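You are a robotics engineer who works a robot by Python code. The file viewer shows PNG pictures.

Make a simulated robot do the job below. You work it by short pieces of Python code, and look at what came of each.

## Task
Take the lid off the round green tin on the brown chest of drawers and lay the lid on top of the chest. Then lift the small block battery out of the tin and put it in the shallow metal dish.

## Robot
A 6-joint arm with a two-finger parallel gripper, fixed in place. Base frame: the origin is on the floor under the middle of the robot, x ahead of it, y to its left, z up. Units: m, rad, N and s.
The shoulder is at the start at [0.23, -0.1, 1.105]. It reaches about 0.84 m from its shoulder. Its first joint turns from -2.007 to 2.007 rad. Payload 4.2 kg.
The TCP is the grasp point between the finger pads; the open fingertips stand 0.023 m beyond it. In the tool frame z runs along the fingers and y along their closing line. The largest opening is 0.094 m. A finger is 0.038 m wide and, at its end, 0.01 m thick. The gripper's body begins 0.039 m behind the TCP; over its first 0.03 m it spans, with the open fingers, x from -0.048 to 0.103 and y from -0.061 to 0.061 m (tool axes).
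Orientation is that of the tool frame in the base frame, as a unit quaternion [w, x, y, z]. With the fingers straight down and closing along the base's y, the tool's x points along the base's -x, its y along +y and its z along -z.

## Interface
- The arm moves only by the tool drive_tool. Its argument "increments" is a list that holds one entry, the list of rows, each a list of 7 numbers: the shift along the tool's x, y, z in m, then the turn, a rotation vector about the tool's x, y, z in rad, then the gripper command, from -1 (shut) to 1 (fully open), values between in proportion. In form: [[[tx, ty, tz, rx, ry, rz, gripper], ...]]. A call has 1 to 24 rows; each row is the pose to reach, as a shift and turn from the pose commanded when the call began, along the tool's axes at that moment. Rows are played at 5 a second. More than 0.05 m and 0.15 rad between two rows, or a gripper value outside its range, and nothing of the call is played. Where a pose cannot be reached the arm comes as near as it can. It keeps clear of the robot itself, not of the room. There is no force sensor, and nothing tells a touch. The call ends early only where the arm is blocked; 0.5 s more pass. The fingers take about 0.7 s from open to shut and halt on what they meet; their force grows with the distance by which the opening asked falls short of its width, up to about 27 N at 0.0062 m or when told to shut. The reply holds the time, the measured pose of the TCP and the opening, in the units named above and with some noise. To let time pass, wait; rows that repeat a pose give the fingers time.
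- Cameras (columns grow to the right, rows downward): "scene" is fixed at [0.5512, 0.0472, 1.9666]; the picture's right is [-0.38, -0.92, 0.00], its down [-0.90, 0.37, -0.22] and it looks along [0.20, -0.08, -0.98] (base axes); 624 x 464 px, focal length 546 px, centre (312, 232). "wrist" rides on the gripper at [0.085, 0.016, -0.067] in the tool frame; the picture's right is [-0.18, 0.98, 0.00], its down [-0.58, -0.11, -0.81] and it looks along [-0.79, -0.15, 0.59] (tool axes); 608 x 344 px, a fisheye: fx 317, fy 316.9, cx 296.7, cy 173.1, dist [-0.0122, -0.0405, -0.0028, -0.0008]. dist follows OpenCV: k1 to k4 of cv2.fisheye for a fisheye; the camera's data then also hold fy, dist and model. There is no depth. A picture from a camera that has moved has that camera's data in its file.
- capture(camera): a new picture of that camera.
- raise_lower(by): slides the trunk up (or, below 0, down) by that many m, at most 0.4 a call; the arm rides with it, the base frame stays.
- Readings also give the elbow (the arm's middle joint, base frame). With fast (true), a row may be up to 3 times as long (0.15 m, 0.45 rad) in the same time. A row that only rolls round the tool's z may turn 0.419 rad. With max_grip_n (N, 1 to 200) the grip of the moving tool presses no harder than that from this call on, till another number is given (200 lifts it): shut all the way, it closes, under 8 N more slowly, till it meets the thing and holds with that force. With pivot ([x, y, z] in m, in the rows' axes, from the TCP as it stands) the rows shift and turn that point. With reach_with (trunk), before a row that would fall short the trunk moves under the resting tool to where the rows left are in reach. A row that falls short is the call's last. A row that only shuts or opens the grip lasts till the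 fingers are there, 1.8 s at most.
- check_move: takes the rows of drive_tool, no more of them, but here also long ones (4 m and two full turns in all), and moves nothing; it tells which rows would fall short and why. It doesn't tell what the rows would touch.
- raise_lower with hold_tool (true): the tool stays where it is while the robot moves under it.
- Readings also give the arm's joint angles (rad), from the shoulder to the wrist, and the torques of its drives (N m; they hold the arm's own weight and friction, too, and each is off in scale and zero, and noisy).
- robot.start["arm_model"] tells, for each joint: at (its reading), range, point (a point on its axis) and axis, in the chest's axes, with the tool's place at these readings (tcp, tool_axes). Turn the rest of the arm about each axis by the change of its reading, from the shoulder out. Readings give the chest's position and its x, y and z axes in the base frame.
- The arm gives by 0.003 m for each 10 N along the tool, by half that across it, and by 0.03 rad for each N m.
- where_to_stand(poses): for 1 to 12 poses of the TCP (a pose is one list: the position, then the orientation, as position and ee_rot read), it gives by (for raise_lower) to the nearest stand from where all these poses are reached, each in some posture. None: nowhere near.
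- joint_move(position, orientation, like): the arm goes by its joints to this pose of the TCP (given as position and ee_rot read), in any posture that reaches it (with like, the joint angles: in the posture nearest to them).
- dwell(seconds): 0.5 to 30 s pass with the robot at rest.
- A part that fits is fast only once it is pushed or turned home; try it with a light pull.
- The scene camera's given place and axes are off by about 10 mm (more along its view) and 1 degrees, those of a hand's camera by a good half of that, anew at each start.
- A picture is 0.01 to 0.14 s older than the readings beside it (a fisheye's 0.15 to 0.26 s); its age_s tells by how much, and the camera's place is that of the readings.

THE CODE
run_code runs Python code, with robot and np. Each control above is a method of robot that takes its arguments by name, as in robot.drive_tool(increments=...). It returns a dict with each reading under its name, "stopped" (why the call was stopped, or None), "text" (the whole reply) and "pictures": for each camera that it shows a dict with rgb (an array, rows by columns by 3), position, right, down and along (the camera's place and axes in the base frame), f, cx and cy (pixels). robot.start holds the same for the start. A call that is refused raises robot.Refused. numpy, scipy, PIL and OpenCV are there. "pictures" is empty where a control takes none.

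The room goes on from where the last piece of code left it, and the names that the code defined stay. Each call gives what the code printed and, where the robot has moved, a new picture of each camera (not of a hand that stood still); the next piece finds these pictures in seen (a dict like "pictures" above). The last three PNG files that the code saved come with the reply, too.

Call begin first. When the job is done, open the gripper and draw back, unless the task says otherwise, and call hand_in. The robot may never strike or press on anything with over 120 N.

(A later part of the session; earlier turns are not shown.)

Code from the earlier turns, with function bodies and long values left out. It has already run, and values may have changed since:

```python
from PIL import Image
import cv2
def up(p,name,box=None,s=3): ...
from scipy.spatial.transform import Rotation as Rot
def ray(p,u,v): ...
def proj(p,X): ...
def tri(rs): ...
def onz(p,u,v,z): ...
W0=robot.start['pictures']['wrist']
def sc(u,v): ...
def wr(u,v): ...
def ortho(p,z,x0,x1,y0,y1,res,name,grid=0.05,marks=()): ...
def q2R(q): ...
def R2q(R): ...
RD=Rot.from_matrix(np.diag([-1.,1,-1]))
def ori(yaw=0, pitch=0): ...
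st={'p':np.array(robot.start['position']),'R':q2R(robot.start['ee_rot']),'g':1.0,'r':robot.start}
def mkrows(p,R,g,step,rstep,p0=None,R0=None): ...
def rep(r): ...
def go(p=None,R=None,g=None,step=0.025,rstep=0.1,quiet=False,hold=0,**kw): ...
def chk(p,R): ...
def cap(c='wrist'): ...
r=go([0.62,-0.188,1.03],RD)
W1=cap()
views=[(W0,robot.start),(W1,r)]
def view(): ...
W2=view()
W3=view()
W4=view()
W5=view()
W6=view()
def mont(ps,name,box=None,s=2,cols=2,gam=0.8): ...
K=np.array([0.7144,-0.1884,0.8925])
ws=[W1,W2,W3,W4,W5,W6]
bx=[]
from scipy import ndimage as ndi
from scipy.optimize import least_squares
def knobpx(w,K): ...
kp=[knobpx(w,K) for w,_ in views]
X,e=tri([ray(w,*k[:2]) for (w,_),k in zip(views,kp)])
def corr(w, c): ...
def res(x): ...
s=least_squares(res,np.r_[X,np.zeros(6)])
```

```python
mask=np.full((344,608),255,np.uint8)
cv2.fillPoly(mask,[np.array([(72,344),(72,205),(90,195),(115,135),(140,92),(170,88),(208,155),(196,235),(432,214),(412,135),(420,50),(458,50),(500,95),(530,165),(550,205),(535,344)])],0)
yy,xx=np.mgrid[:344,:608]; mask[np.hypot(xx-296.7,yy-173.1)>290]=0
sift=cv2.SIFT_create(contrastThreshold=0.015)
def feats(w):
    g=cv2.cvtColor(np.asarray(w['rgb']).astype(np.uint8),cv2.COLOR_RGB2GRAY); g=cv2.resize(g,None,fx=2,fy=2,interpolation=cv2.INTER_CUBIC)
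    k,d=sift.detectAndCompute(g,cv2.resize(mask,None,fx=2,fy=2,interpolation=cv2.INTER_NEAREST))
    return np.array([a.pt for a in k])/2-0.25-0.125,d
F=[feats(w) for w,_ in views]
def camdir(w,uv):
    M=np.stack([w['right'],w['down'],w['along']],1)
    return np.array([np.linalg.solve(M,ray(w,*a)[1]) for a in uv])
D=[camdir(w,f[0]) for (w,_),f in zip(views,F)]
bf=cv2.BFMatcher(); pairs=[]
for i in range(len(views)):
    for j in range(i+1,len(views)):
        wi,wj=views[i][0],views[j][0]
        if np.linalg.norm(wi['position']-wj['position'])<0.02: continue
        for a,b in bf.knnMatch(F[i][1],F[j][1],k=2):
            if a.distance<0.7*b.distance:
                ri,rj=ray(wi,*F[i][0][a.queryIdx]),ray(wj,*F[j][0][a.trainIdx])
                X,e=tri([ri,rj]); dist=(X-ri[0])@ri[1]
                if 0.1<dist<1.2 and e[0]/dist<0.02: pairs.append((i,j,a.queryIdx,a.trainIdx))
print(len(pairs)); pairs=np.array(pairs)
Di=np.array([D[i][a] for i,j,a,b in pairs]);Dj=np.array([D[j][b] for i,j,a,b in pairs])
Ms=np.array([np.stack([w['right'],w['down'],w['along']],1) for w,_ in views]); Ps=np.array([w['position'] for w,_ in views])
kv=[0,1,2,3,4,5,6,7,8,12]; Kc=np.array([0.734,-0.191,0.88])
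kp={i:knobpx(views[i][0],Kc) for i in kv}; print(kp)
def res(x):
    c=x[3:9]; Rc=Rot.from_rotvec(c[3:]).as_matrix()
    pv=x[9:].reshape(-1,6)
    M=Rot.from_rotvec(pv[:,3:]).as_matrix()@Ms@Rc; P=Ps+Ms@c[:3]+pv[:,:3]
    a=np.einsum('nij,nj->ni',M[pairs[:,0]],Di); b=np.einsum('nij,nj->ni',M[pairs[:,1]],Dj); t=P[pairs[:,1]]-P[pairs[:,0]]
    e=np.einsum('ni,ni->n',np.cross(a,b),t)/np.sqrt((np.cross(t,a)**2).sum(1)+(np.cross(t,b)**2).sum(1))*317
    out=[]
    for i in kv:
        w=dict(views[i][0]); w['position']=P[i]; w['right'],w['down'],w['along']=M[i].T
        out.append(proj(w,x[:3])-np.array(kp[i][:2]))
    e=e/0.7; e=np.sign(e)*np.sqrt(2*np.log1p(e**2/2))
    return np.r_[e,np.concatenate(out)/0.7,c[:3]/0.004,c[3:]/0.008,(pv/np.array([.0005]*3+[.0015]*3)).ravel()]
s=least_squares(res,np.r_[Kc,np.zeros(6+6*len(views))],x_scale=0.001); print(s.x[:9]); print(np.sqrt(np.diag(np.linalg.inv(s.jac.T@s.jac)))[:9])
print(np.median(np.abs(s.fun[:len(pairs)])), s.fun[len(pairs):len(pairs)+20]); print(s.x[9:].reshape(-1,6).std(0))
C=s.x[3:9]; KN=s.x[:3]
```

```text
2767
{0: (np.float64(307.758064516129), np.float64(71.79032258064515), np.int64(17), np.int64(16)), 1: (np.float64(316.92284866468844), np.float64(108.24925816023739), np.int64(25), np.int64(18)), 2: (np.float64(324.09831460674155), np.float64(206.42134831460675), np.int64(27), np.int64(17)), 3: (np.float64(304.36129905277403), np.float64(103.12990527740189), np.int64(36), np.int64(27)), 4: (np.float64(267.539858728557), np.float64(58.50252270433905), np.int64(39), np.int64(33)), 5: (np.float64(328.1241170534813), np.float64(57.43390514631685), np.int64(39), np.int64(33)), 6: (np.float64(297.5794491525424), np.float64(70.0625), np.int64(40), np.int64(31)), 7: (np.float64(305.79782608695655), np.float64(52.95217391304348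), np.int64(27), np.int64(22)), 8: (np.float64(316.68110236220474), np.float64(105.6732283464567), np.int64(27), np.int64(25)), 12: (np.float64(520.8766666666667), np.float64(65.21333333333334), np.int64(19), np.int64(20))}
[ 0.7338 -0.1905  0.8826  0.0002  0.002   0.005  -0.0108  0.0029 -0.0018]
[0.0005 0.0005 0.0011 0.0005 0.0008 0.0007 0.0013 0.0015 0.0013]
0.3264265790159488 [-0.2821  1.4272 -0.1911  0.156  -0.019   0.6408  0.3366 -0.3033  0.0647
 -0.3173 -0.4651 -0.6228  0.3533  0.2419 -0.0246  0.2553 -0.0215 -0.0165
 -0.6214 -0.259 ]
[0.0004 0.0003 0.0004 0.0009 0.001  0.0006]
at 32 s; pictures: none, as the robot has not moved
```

```python
pv=s.x[9:].reshape(-1,6)
def cw(w): return corr(w,C)
V=[]
for (w,_),a in zip(views,pv):
    o=cw(w); o['position']=o['position']+a[:3]; R=Rot.from_rotvec(a[3:])
    for k in('right','down','along'): o[k]=R.apply(o[k])
    V.append(o)
pts=[]
for i,j,a,b in pairs:
    ri,rj=ray(V[i],*F[i][0][a]),ray(V[j],*F[j][0][b])
    if ri[1]@rj[1]<np.cos(0.25):
        X,e=tri([ri,rj])
        if e[0]<0.0007: pts.append(X)
pts=np.array(pts); print(len(pts))
m=(pts[:,0]>0.6)&(pts[:,0]<1.04)&(pts[:,2]>0.7)
print(np.histogram(pts[m,2],np.arange(0.75,0.9,0.004)))
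m2=m&(pts[:,1]<-0.3); print(pts[m2][np.argsort(pts[m2][:,0])][:40])
# lid rim: green boundary
def green(w):
    im=np.asarray(w['rgb']).astype(float); return (im[...,1]>1.3*im[...,0])&(im[...,1]>1.25*im[...,2])
ims=[]
for i in (1,2,8,13):
    ims.append(ortho(V[i],0.865,0.6,0.88,-0.33,-0.05,0.0004,None,marks=[(KN[0],KN[1],0.097)]))
Image.fromarray(np.vstack([np.hstack(ims[:2]),np.hstack(ims[2:])])).save('a.png')
```

```text
254
(array([ 1,  0,  1,  0,  1,  3,  2, 31, 25, 31, 20,  7, 25, 15,  9, 11,  1,
        0,  0,  0,  0,  0,  0,  0,  0,  0,  0,  1,  1,  6,  1,  4, 10,  7,
        0,  0,  0]), array([0.75 , 0.754, 0.758, 0.762, 0.766, 0.77 , 0.774, 0.778, 0.782,
       0.786, 0.79 , 0.794, 0.798, 0.802, 0.806, 0.81 , 0.814, 0.818,
       0.822, 0.826, 0.83 , 0.834, 0.838, 0.842, 0.846, 0.85 , 0.854,
       0.858, 0.862, 0.866, 0.87 , 0.874, 0.878, 0.882, 0.886, 0.89 ,
       0.894, 0.898]))
[[ 0.6675 -0.3911  0.7794]
 [ 0.7413 -0.5685  0.7779]
 [ 0.8119 -0.4175  0.7817]
 [ 0.8119 -0.4175  0.7819]
 [ 0.8126 -0.4177  0.781 ]
 [ 0.8127 -0.4183  0.7805]
 [ 0.8131 -0.4189  0.7802]
 [ 0.8131 -0.4189  0.7802]
 [ 0.8133 -0.4179  0.7802]
 [ 0.933  -0.3225  0.7811]
 [ 0.9331 -0.3273  0.7836]
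 [ 0.9333 -0.3273  0.7833]
 [ 0.934  -0.3224  0.7803]
 [ 0.9341 -0.3272  0.7831]
 [ 0.9345 -0.317   0.7848]
 [ 0.9346 -0.317   0.7848]
 [ 0.9346 -0.3171  0.7849]
 [ 0.9349 -0.3278  0.7821]
 [ 0.936  -0.3285  0.7815]
 [ 0.9363 -0.3171  0.7838]
 [ 0.9371 -0.3659  0.7833]
 [ 0.9372 -0.3675  0.7877]
 [ 0.9372 -0.3707  0.7834]
 [ 0.9404 -0.3221  0.7871]
 [ 0.9411 -0.3686  0.7903]
 [ 0.9413 -0.3686  0.7904]
 [ 0.9413 -0.3813  0.7837]
 [ 0.9418 -0.3687  0.7899]
 [ 0.9425 -0.3687  0.7892]
 [ 0.9425 -0.3686  0.7886]
 [ 0.9425 -0.3686  0.7886]
 [ 0.9426 -0.3687  0.7889]
 [ 0.9436 -0.3696  0.7878]
 [ 0.9436 -0.3696  0.7878]
 [ 0.9437 -0.3688  0.7883]
 [ 0.9443 -0.3702  0.7876]
 [ 0.9443 -0.3702  0.7876]
 [ 0.9445 -0.3311  0.792 ]
 [ 0.9447 -0.383   0.7808]
 [ 0.9451 -0.3713  0.7871]]
at 32 s; pictures: a.png
```

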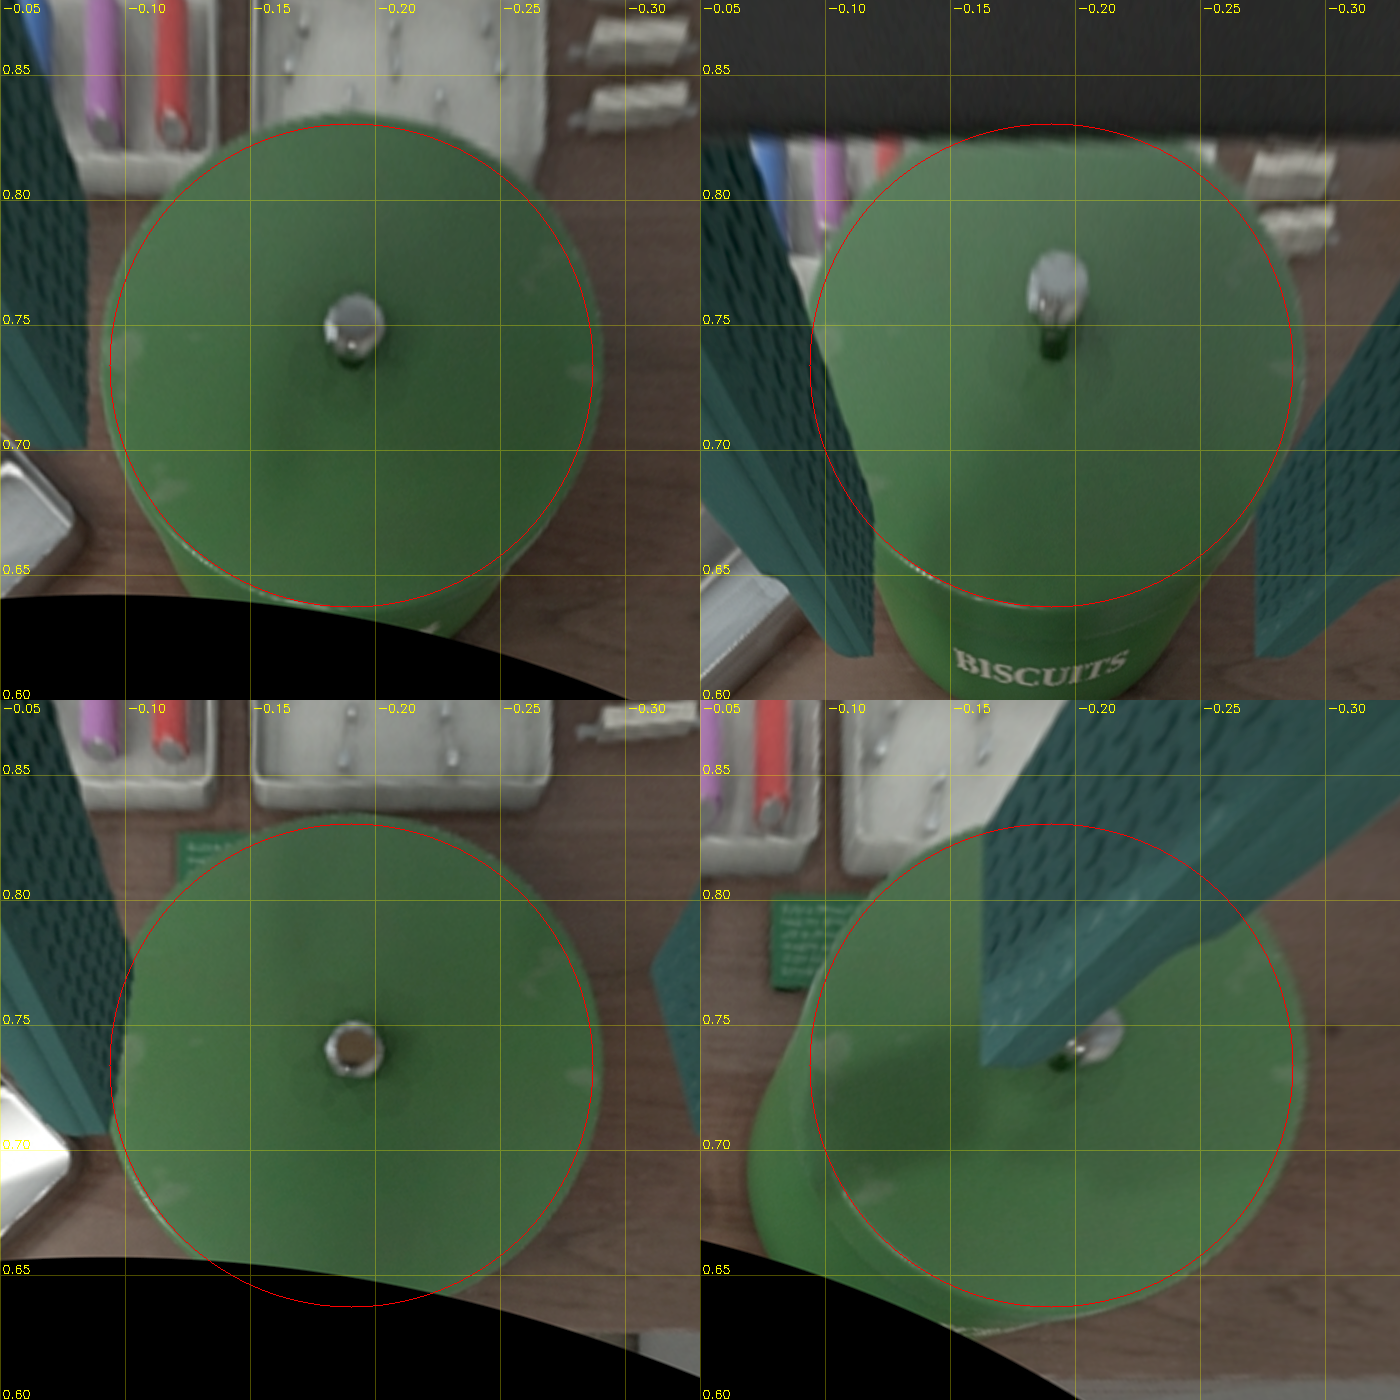

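```python
go([0.70,-0.10,0.99],RD,quiet=True)
go([KN[0],KN[1],0.96],RD,quiet=True)
go(g=0.0,hold=2,quiet=True)
go([KN[0],KN[1],0.925],RD,step=0.01)
r=robot.dwell(seconds=0.6); rep(r)
w=cw(cap())
def draw(w,pts,name,s=2.5,box=None,gam=0.8):
    im=np.clip(255*(np.asarray(w['rgb'])/255.)**gam,0,255).astype(np.uint8)
    im=cv2.resize(im,None,fx=s,fy=s,interpolation=cv2.INTER_CUBIC)
    for X in pts:
        u,v=(proj(w,X)+0.5)*s-0.5; cv2.circle(im,(int(round(u)),int(round(v))),2,(255,0,0),-1)
    if box: im=im[int(box[1]*s):int(box[3]*s),int(box[0]*s):int(box[2]*s)]
    Image.fromarray(im).save(name)
def tips(r):
    P=np.array(r['position']);R=q2R(r['ee_rot']);h=r['grip_width']/2
    return [P+R.apply([x,y,z]) for x in(-0.019,0,0.019) for y in(-h,h) for z in(0,0.023)]
draw(w,tips(r)+[KN],'a.png')
```

```text
t 37.4 pos [ 0.7341 -0.1902  0.9258] rot err [-0.004 -0.002  0.004] dp [0.0003 0.0003 0.0008] w 0.0468 stop None
   q [0.18, 0.827, 0.0, 1.607, -0.005, 0.707, -0.175] tau [0.15, -27.73, -0.17, -4.65, -0.04, -0.1, 0.11] elbow [0.5073, -0.1519, 1.315]
t 38.0 pos [ 0.734  -0.1902  0.9259] rot err [-0.004 -0.002  0.004] dp [0.0002 0.0003 0.0009] w 0.0468 stop None
   q [0.18, 0.827, 0.0, 1.609, -0.005, 0.707, -0.175] tau [0.53, -27.56, -0.1, -5.15, -0.08, 0.01, 0.07] elbow [0.5073, -0.1519, 1.315]
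at 38 s; pictures: scene, wrist, a.png
```

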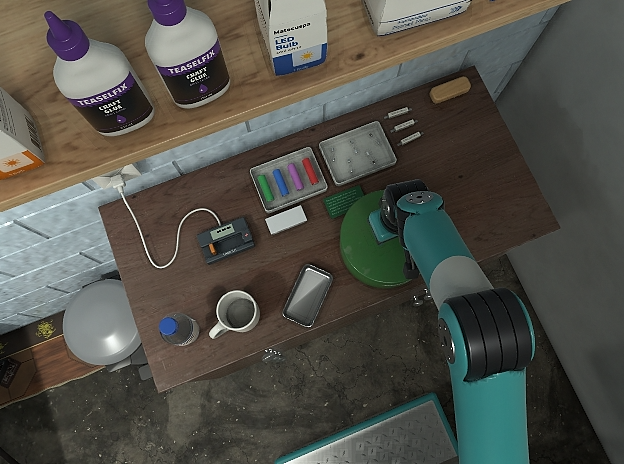

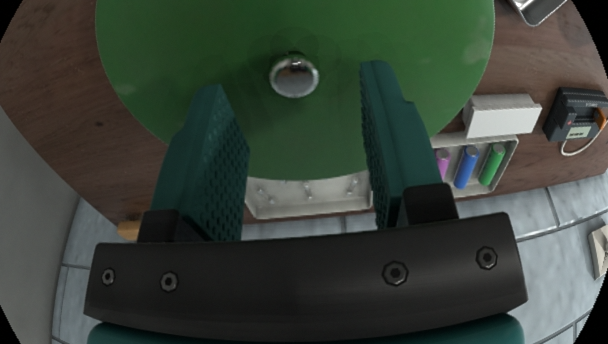

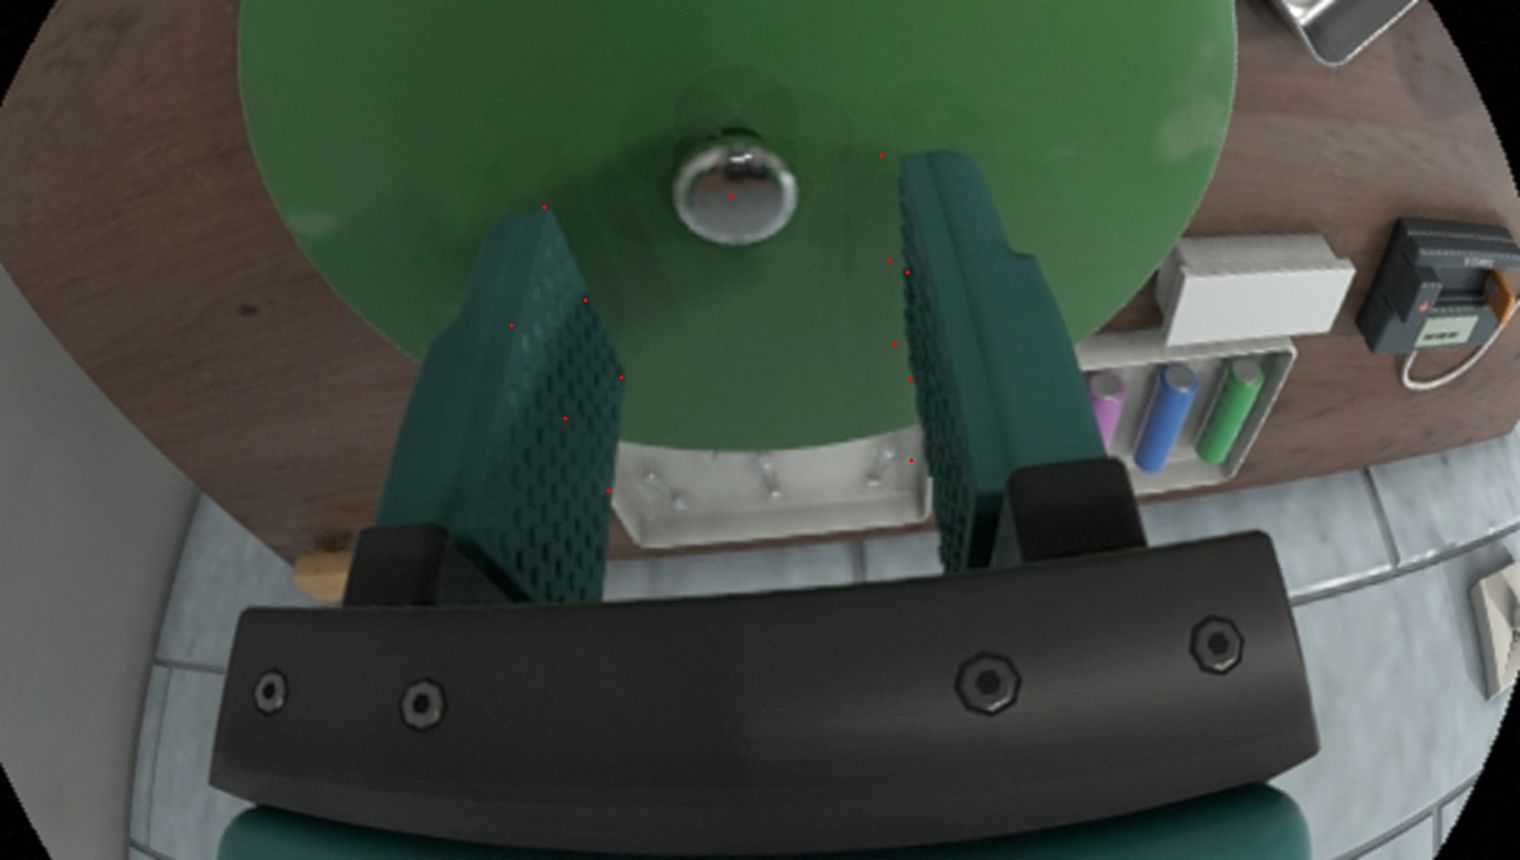

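```python
go([KN[0],KN[1],0.895],RD,step=0.006)
wa=cap()
r=go(g=-1,max_grip_n=20); r=robot.dwell(seconds=0.7); rep(r)
wb=cap(); mont([wa,wb],'a.png',(150,0,450,260),2.6)
```

```text
t 39.5 pos [ 0.7317 -0.1922  0.8953] rot err [-0.004 -0.002  0.004] dp [-0.0021 -0.0017  0.0003] w 0.0468 stop None
   q [0.182, 0.89, 0.0, 1.602, -0.005, 0.649, -0.176] tau [0.5, -27.36, -0.17, -5.01, -0.1, -0.13, 0.08] elbow [0.5221, -0.1537, 1.2969]
t 41.1 pos [ 0.7319 -0.1924  0.8949] rot err [-0.004 -0.002  0.004] dp [-0.0019 -0.0019 -0.0001] w 0.0201 stop None
   q [0.182, 0.892, 0.0, 1.6, -0.005, 0.649, -0.176] tau [0.35, -27.79, -0.11, -5.01, -0.02, -0.13, 0.1] elbow [0.5203, -0.1506, 1.2985]
t 41.8 pos [ 0.732  -0.1924  0.8949] rot err [-0.004 -0.002  0.004] dp [-0.0018 -0.0019 -0.0001] w 0.0201 stop None
   q [0.182, 0.892, 0.0, 1.6, -0.005, 0.649, -0.176] tau [0.54, -27.65, -0.19, -4.95, -0.12, -0.09, 0.05] elbow [0.5203, -0.1506, 1.2985]
at 42 s; pictures: scene, wrist, a.png
```

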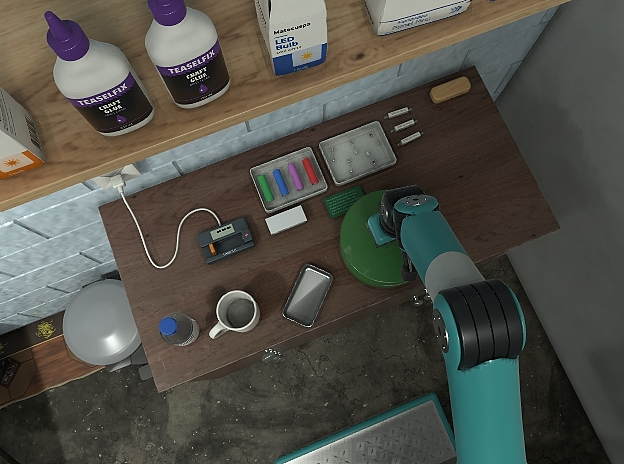

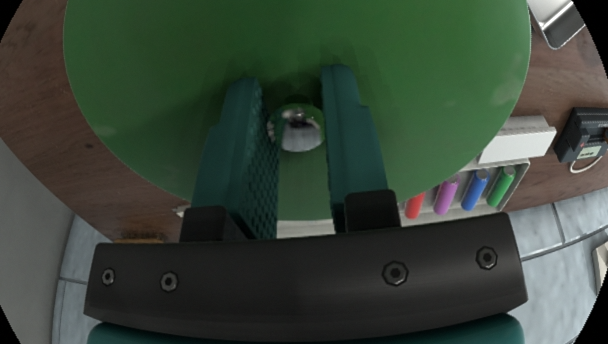

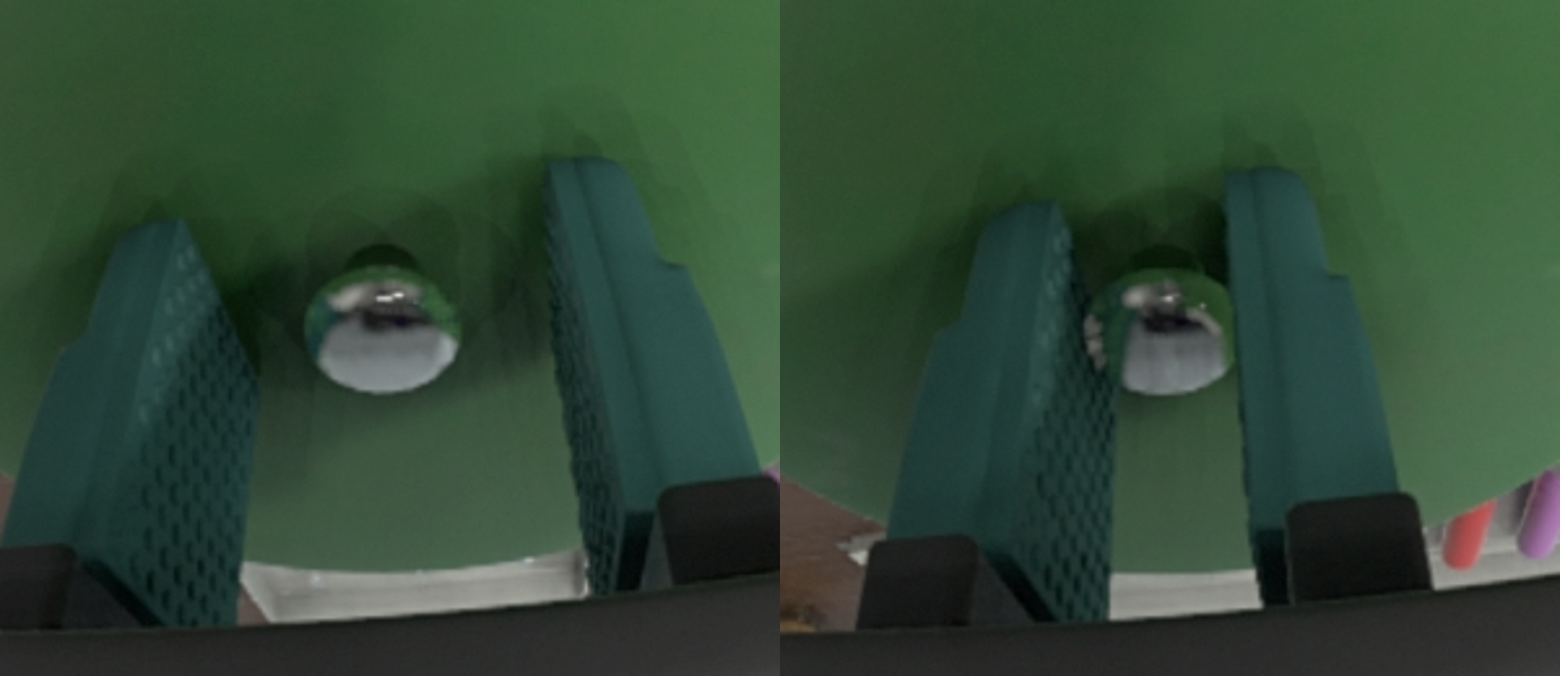

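```python
sa=cap('scene'); grip_p=np.array(r['position']); grip_cmd=st['p'].copy()
go(st['p']+[0,0,0.01],step=0.002)
go(st['p']+[0,0,0.015],step=0.003)
r=robot.dwell(seconds=0.5); rep(r)
sb=cap('scene'); mont([sa,sb],'a.png',(320,170,450,300),6)
```

```text
t 43.5 pos [ 0.7321 -0.1913  0.9053] rot err [-0.004 -0.002  0.004] dp [-0.0017 -0.0008  0.0003] w 0.0201 stop None
   q [0.182, 0.867, 0.0, 1.607, -0.005, 0.667, -0.176] tau [0.46, -28.91, -0.13, -5.31, -0.08, -0.03, 0.07] elbow [0.5148, -0.1525, 1.3039]
t 44.9 pos [ 0.7327 -0.1904  0.9187] rot err [-0.004 -0.002  0.004] dp [-0.0011  0.0001 -0.0013] w 0.0201 stop None
   q [0.182, 0.836, 0.0, 1.611, -0.005, 0.693, -0.176] tau [0.31, -28.31, 0.03, -4.93, -0.09, 0.07, 0.11] elbow [0.5093, -0.1488, 1.313]
t 45.4 pos [ 0.7327 -0.1904  0.9183] rot err [-0.004 -0.002  0.004] dp [-0.0011  0.0001 -0.0017] w 0.0201 stop None
   q [0.182, 0.838, 0.0, 1.611, -0.005, 0.693, -0.176] tau [0.45, -27.83, -0.36, -5.29, -0.12, -0.04, 0.09] elbow [0.5093, -0.1488, 1.313]
at 45 s; pictures: scene, wrist, a.png
```

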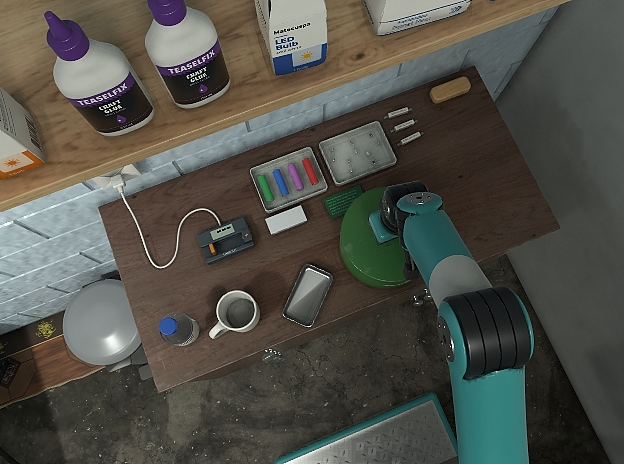

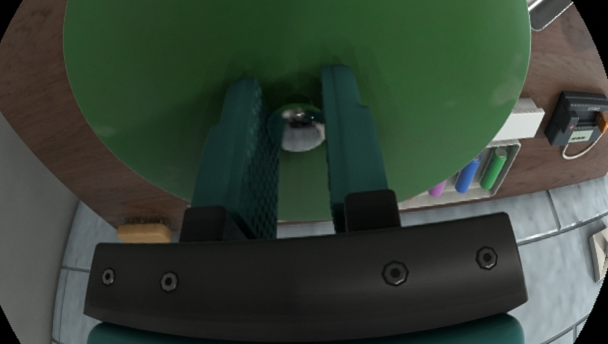

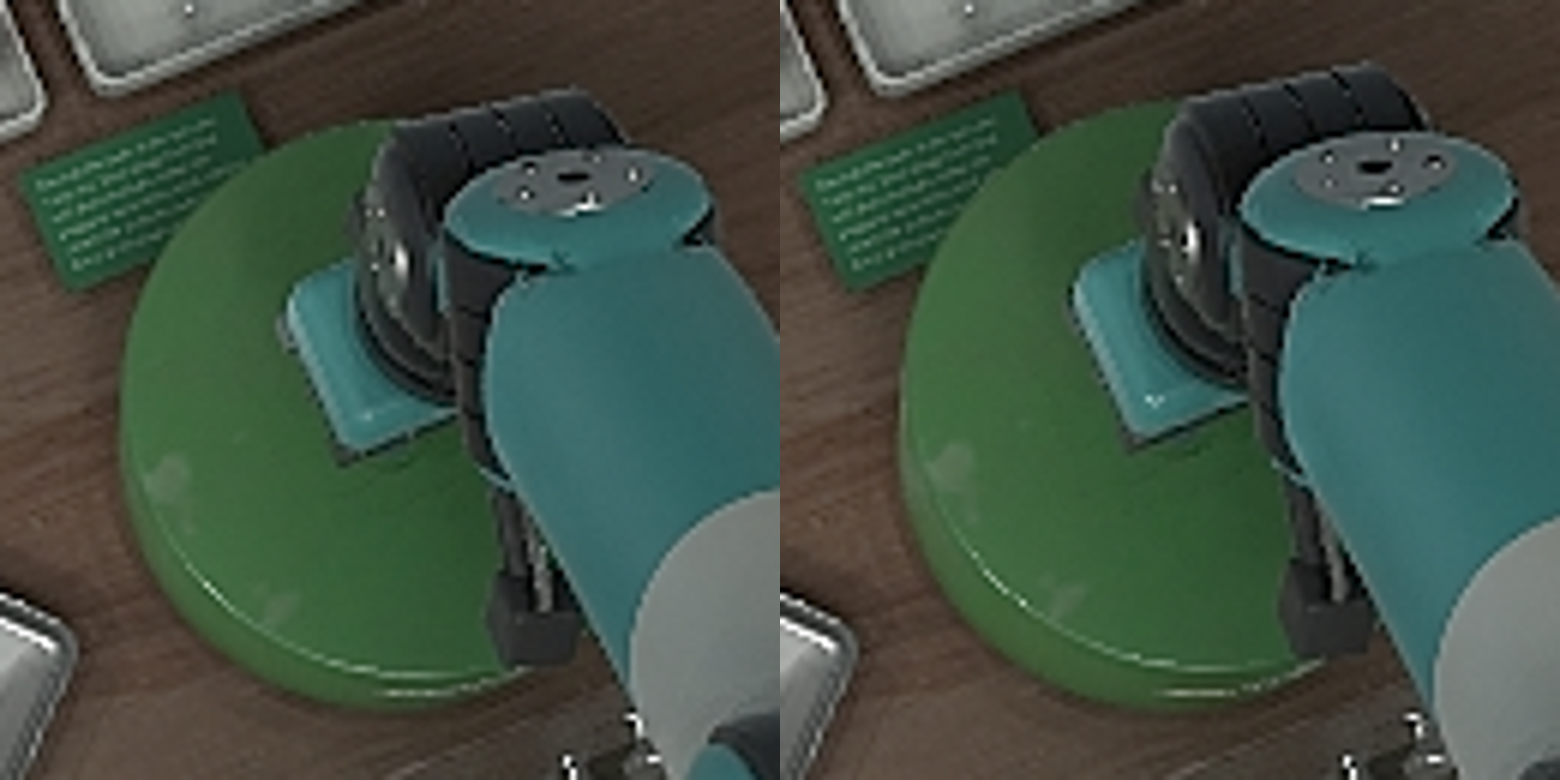

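```python
go([st['p'][0],st['p'][1],0.965],step=0.008)
go([0.755,-0.43,0.965],step=0.018)
r=robot.dwell(seconds=0.5); rep(r)
# unwrap tin's side from view 2
def unwrap(w,c,R,z0,z1,a0,a1,res=0.0002):
    zs=np.arange(z1,z0,-res); an=np.arange(a0,a1,res/R); Z,A=np.meshgrid(zs,an,indexing='ij')
    uv=proj(w,np.stack([c[0]+R*np.cos(A),c[1]+R*np.sin(A),Z],-1)).astype(np.float32)
    im=cv2.remap(np.asarray(w['rgb']).astype(np.uint8),uv[...,0],uv[...,1],cv2.INTER_CUBIC); im=np.clip(im*2.2,0,255).astype(np.uint8)
    for z in np.arange(np.ceil(z0*100)/100,z1,0.01):
        y=int(round((z1-z)/res)); cv2.line(im,(0,y),(60,y),(255,255,0),1); cv2.line(im,(im.shape[1]//2-10,y),(im.shape[1]//2+10,y),(255,255,0),1); cv2.putText(im,'%.2f'%z,(2,y-2),0,0.4,(255,255,0))
    return im
Image.fromarray(np.vstack([unwrap(V[2],KN,0.099,0.76,0.88,np.pi-1,np.pi+1),unwrap(V[14],KN,0.099,0.76,0.88,2.1-1,2.1+1)[:,:990]])).save('a.png')
```

```text
t 46.9 pos [ 0.7337 -0.1906  0.9636] rot err [-0.004 -0.004  0.004] dp [-0.0001 -0.0001 -0.0014] w 0.0201 stop None
   q [0.18, 0.756, 0.0, 1.6, -0.005, 0.784, -0.175] tau [0.15, -26.55, -0.07, -5.26, -0.07, 0.02, 0.12] elbow [0.4926, -0.148, 1.3344]
t 50.3 pos [ 0.7533 -0.429   0.965 ] rot err [-0.004 -0.002  0.004] dp [-0.0017  0.001   0.    ] w 0.0201 stop None
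   q [0.564, 1.061, 0.0, 0.96, -0.009, 1.124, -0.555] tau [0.74, -33.49, 0.12, -6.4, -0.06, -0.02, 0.1] elbow [0.4999, -0.2741, 1.2437]
t 50.8 pos [ 0.7532 -0.429   0.9649] rot err [-0.004 -0.002  0.004] dp [-0.0018  0.001  -0.0001] w 0.0201 stop None
   q [0.564, 1.061, 0.0, 0.96, -0.007, 1.124, -0.555] tau [0.38, -33.43, -0.07, -6.55, -0.11, -0.07, 0.1] elbow [0.4999, -0.2741, 1.2437]
at 51 s; pictures: scene, wrist, a.png
```

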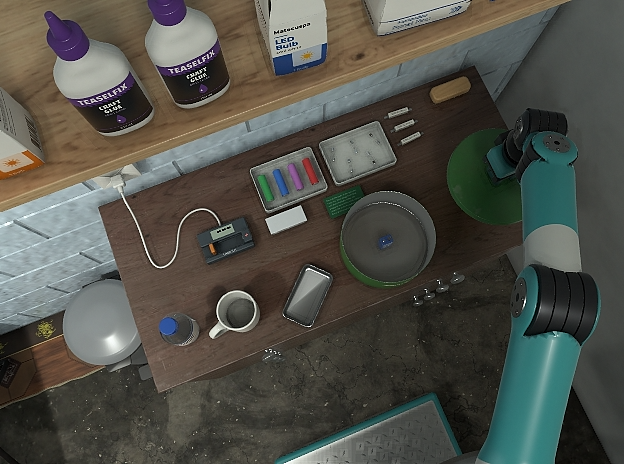

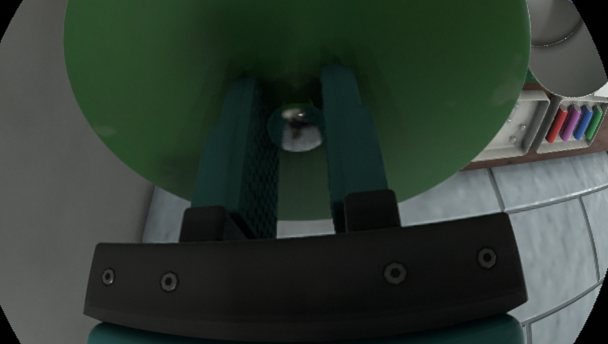

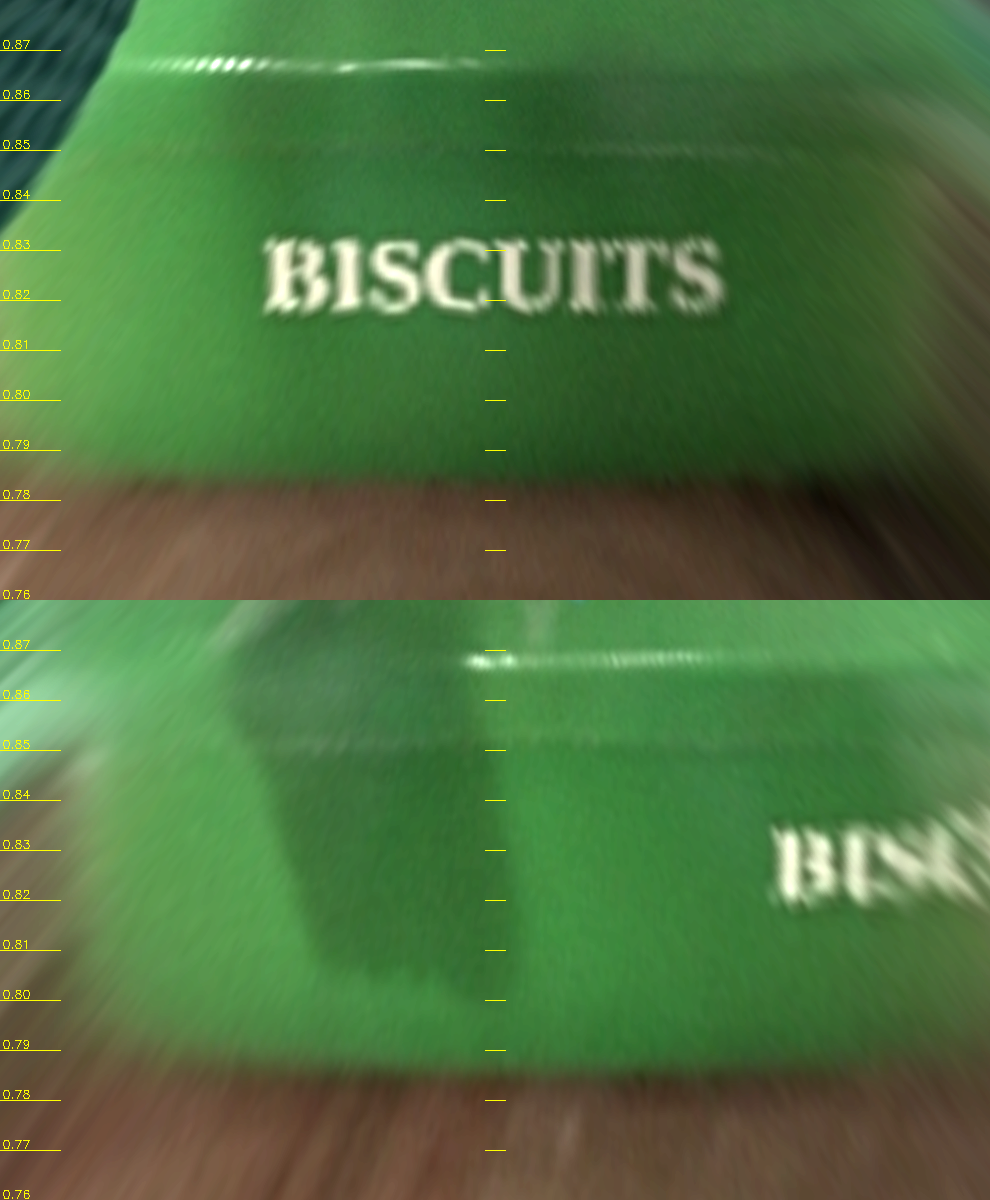

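```python
go([0.757,-0.43,0.86],step=0.012)
go([0.757,-0.43,0.836],step=0.005)
def tq(n=6):
    return np.mean([robot.capture(camera='wrist').get('joint torques',[np.nan]*7) for i in range(n)],0)
wl=[cap()]
for z in (0.832,0.829,0.827,0.825):
    r=go([0.757,-0.43,z],step=0.002,hold=1); wl.append(cap())
mont(wl[1:],'a.png',None,1.3)
```

```text
t 53.0 pos [ 0.7563 -0.4291  0.8587] rot err [-0.004 -0.002  0.004] dp [-0.0007  0.0009 -0.0013] w 0.0201 stop None
   q [0.562, 1.255, 0.0, 0.909, -0.007, 0.981, -0.555] tau [0.55, -34.85, -0.35, -6.14, -0.08, -0.07, 0.07] elbow [0.5249, -0.2838, 1.1804]
t 54.4 pos [ 0.7561 -0.4304  0.835 ] rot err [-0.004 -0.002  0.004] dp [-0.0009 -0.0004 -0.001 ] w 0.0201 stop None
   q [0.562, 1.307, 0.0, 0.876, -0.005, 0.96, -0.555] tau [0.34, -35.04, -0.12, -5.98, -0.14, -0.09, 0.08] elbow [0.5213, -0.2849, 1.1612]
t 55.4 pos [ 0.755  -0.4315  0.8304] rot err [-0.004 -0.002  0.004] dp [-0.002  -0.0015 -0.0016] w 0.0201 stop None
   q [0.564, 1.314, 0.0, 0.876, -0.005, 0.953, -0.557] tau [0.31, -34.98, -0.05, -6.13, -0.11, -0.06, 0.1] elbow [0.5246, -0.286, 1.1589]
t 56.0 pos [ 0.7553 -0.43    0.8284] rot err [-0.004 -0.002  0.004] dp [-0.0017  0.     -0.0006] w 0.0201 stop None
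   q [0.562, 1.316, 0.0, 0.881, -0.005, 0.946, -0.555] tau [0.58, -34.7, -0.15, -6.16, -0.13, -0.02, 0.12] elbow [0.5249, -0.2848, 1.1582]
t 56.7 pos [ 0.7549 -0.4306  0.8262] rot err [-0.004 -0.002  0.004] dp [-0.0021 -0.0006 -0.0008] w 0.0201 stop None
   q [0.562, 1.321, 0.0, 0.876, -0.005, 0.946, -0.555] tau [0.39, -34.76, -0.17, -6.24, -0.07, -0.11, 0.09] elbow [0.5263, -0.2861, 1.1579]
t 57.4 pos [ 0.7556 -0.43    0.8245] rot err [-0.004 -0.002  0.004] dp [-0.0014  0.     -0.0005] w 0.0201 stop None
   q [0.562, 1.326, 0.0, 0.871, -0.005, 0.946, -0.555] tau [0.36, -34.5, -0.03, -6.53, -0.09, -0.1, 0.08] elbow [0.5239, -0.2892, 1.156]
at 57 s; pictures: scene, wrist, a.png
```

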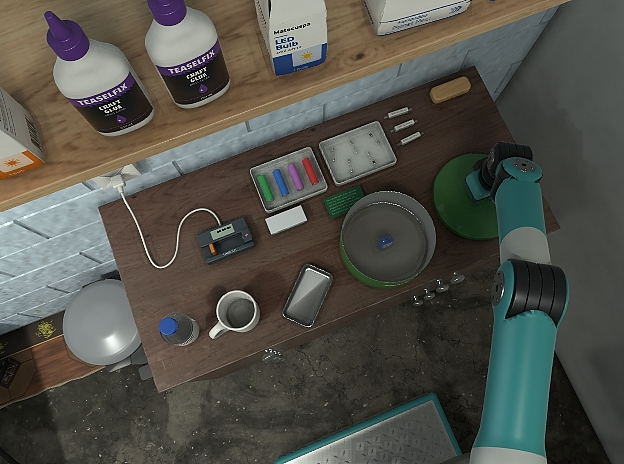

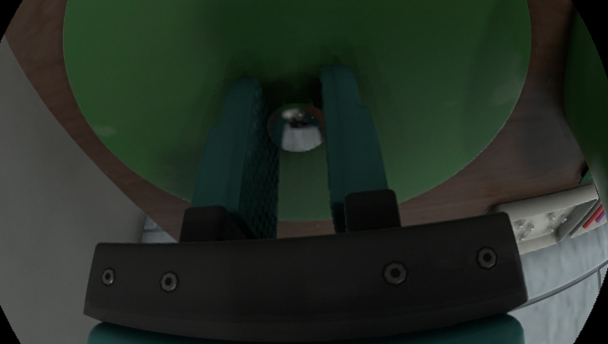

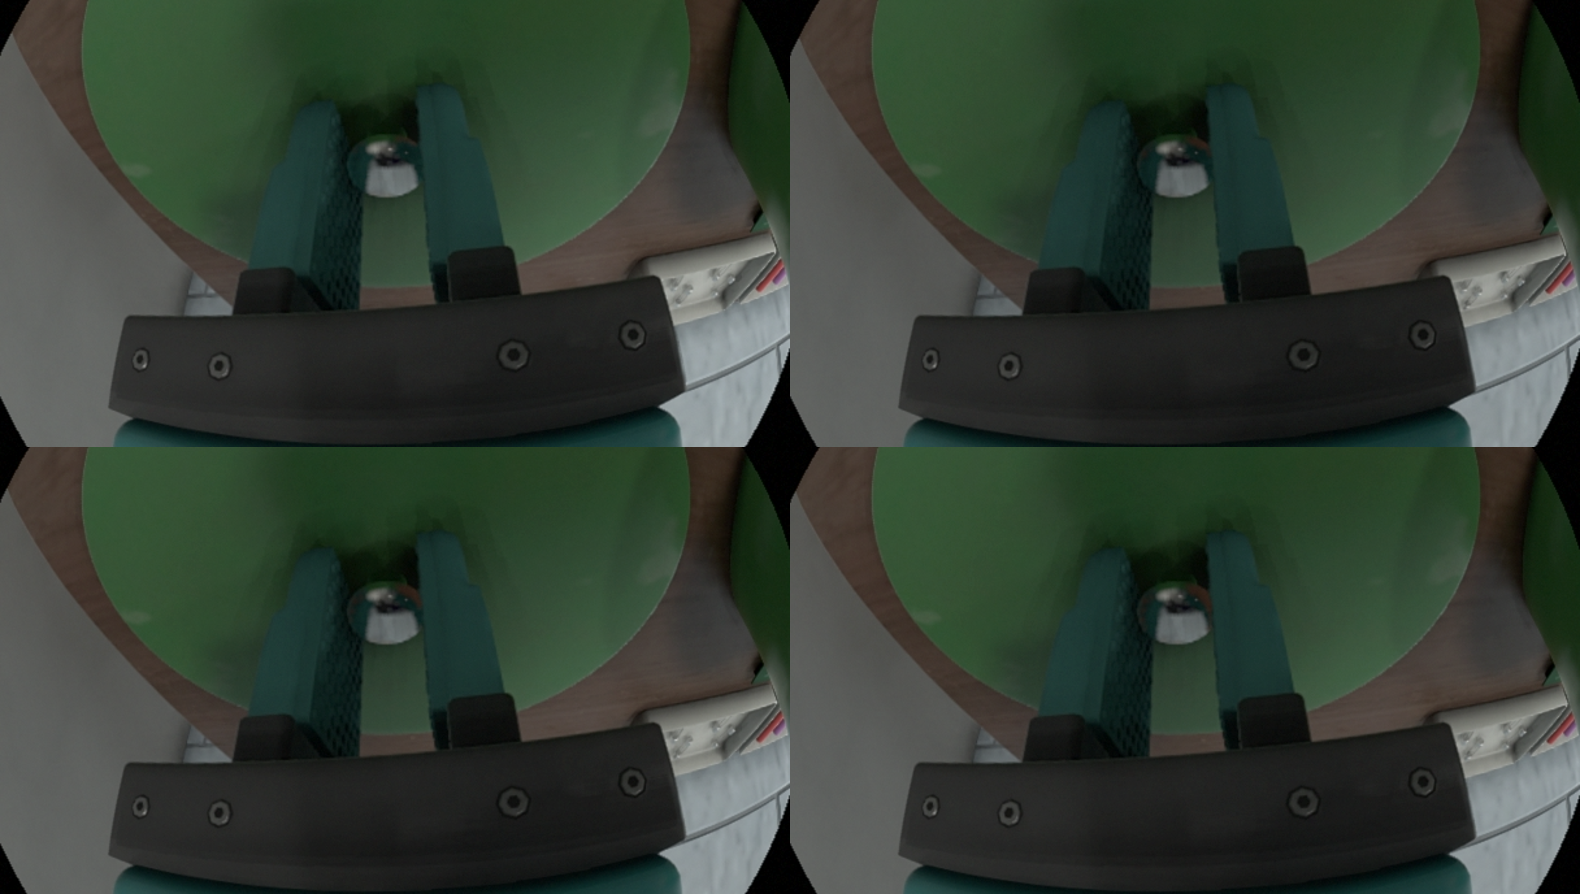

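```python
for z in (0.8235,0.822,0.8205,0.819):
    r=go([0.757,-0.43,z],step=0.002,hold=1); wl.append(cap())
    if r['joint torques'][1]>-33.3: break
```

```text
t 58.1 pos [ 0.7553 -0.4308  0.8236] rot err [-0.004 -0.002  0.004] dp [-0.0017 -0.0008  0.0001] w 0.0201 stop None
   q [0.562, 1.328, 0.0, 0.874, -0.005, 0.941, -0.557] tau [0.41, -33.0, -0.18, -6.3, -0.01, -0.16, 0.11] elbow [0.5239, -0.2892, 1.156]
at 58 s; pictures: scene, wrist
```

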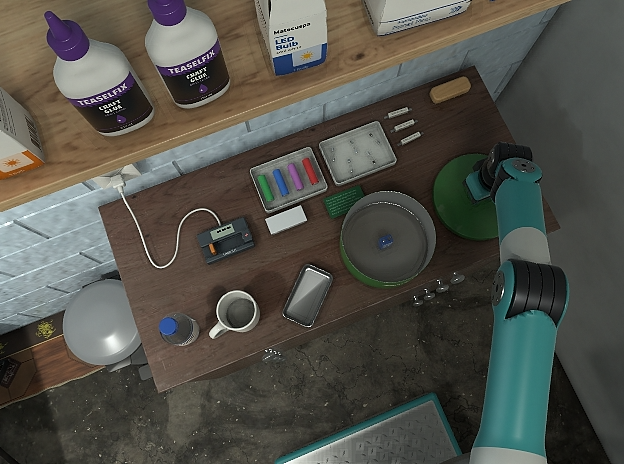

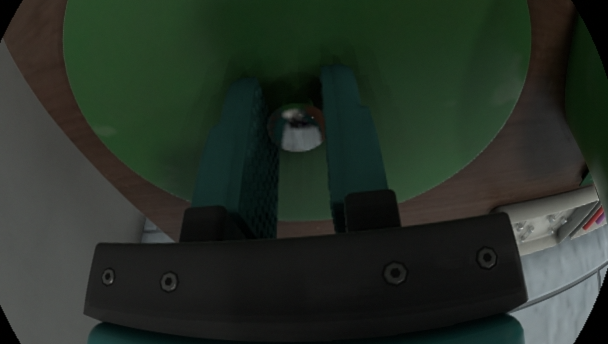

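```python
go(g=0.0,hold=3)
go([0.757,-0.43,0.87],step=0.01,quiet=True)
go([0.74,-0.43,0.98],quiet=True)
robot.dwell(seconds=0.5); wlid=cw(cap()); S2=cap('scene')
go([0.72,-0.19,0.99],g=1,quiet=True)
go([0.72,-0.19,0.97],ori(0,-0.35))
robot.dwell(seconds=0.5); B1=cw(cap())
up(S2,'a.png',(270,120,570,340),4.5); up(B1,'b.png',None,2.5)
```

```text
t 59.3 pos [ 0.7555 -0.431   0.8232] rot err [-0.004 -0.002  0.004] dp [-0.0015 -0.001  -0.0003] w 0.0473 stop None
   q [0.564, 1.328, 0.0, 0.873, -0.005, 0.942, -0.557] tau [0.39, -33.13, -0.08, -6.39, -0.09, 0.04, 0.1] elbow [0.5276, -0.2833, 1.1522]
t 66.4 pos [ 0.7172 -0.1888  0.9717] rot err [-0.0023  0.0017  0.0016] dp [-0.0028  0.0012  0.0017] w 0.0937 stop None
   q [0.143, 0.873, 0.0, 1.372, 0.143, 1.239, -0.269] tau [0.61, -27.9, -0.04, -5.52, 0.05, 0.36, 0.07] elbow [0.518, -0.1396, 1.3023]
at 67 s; pictures: scene, wrist, a.png, b.png
```

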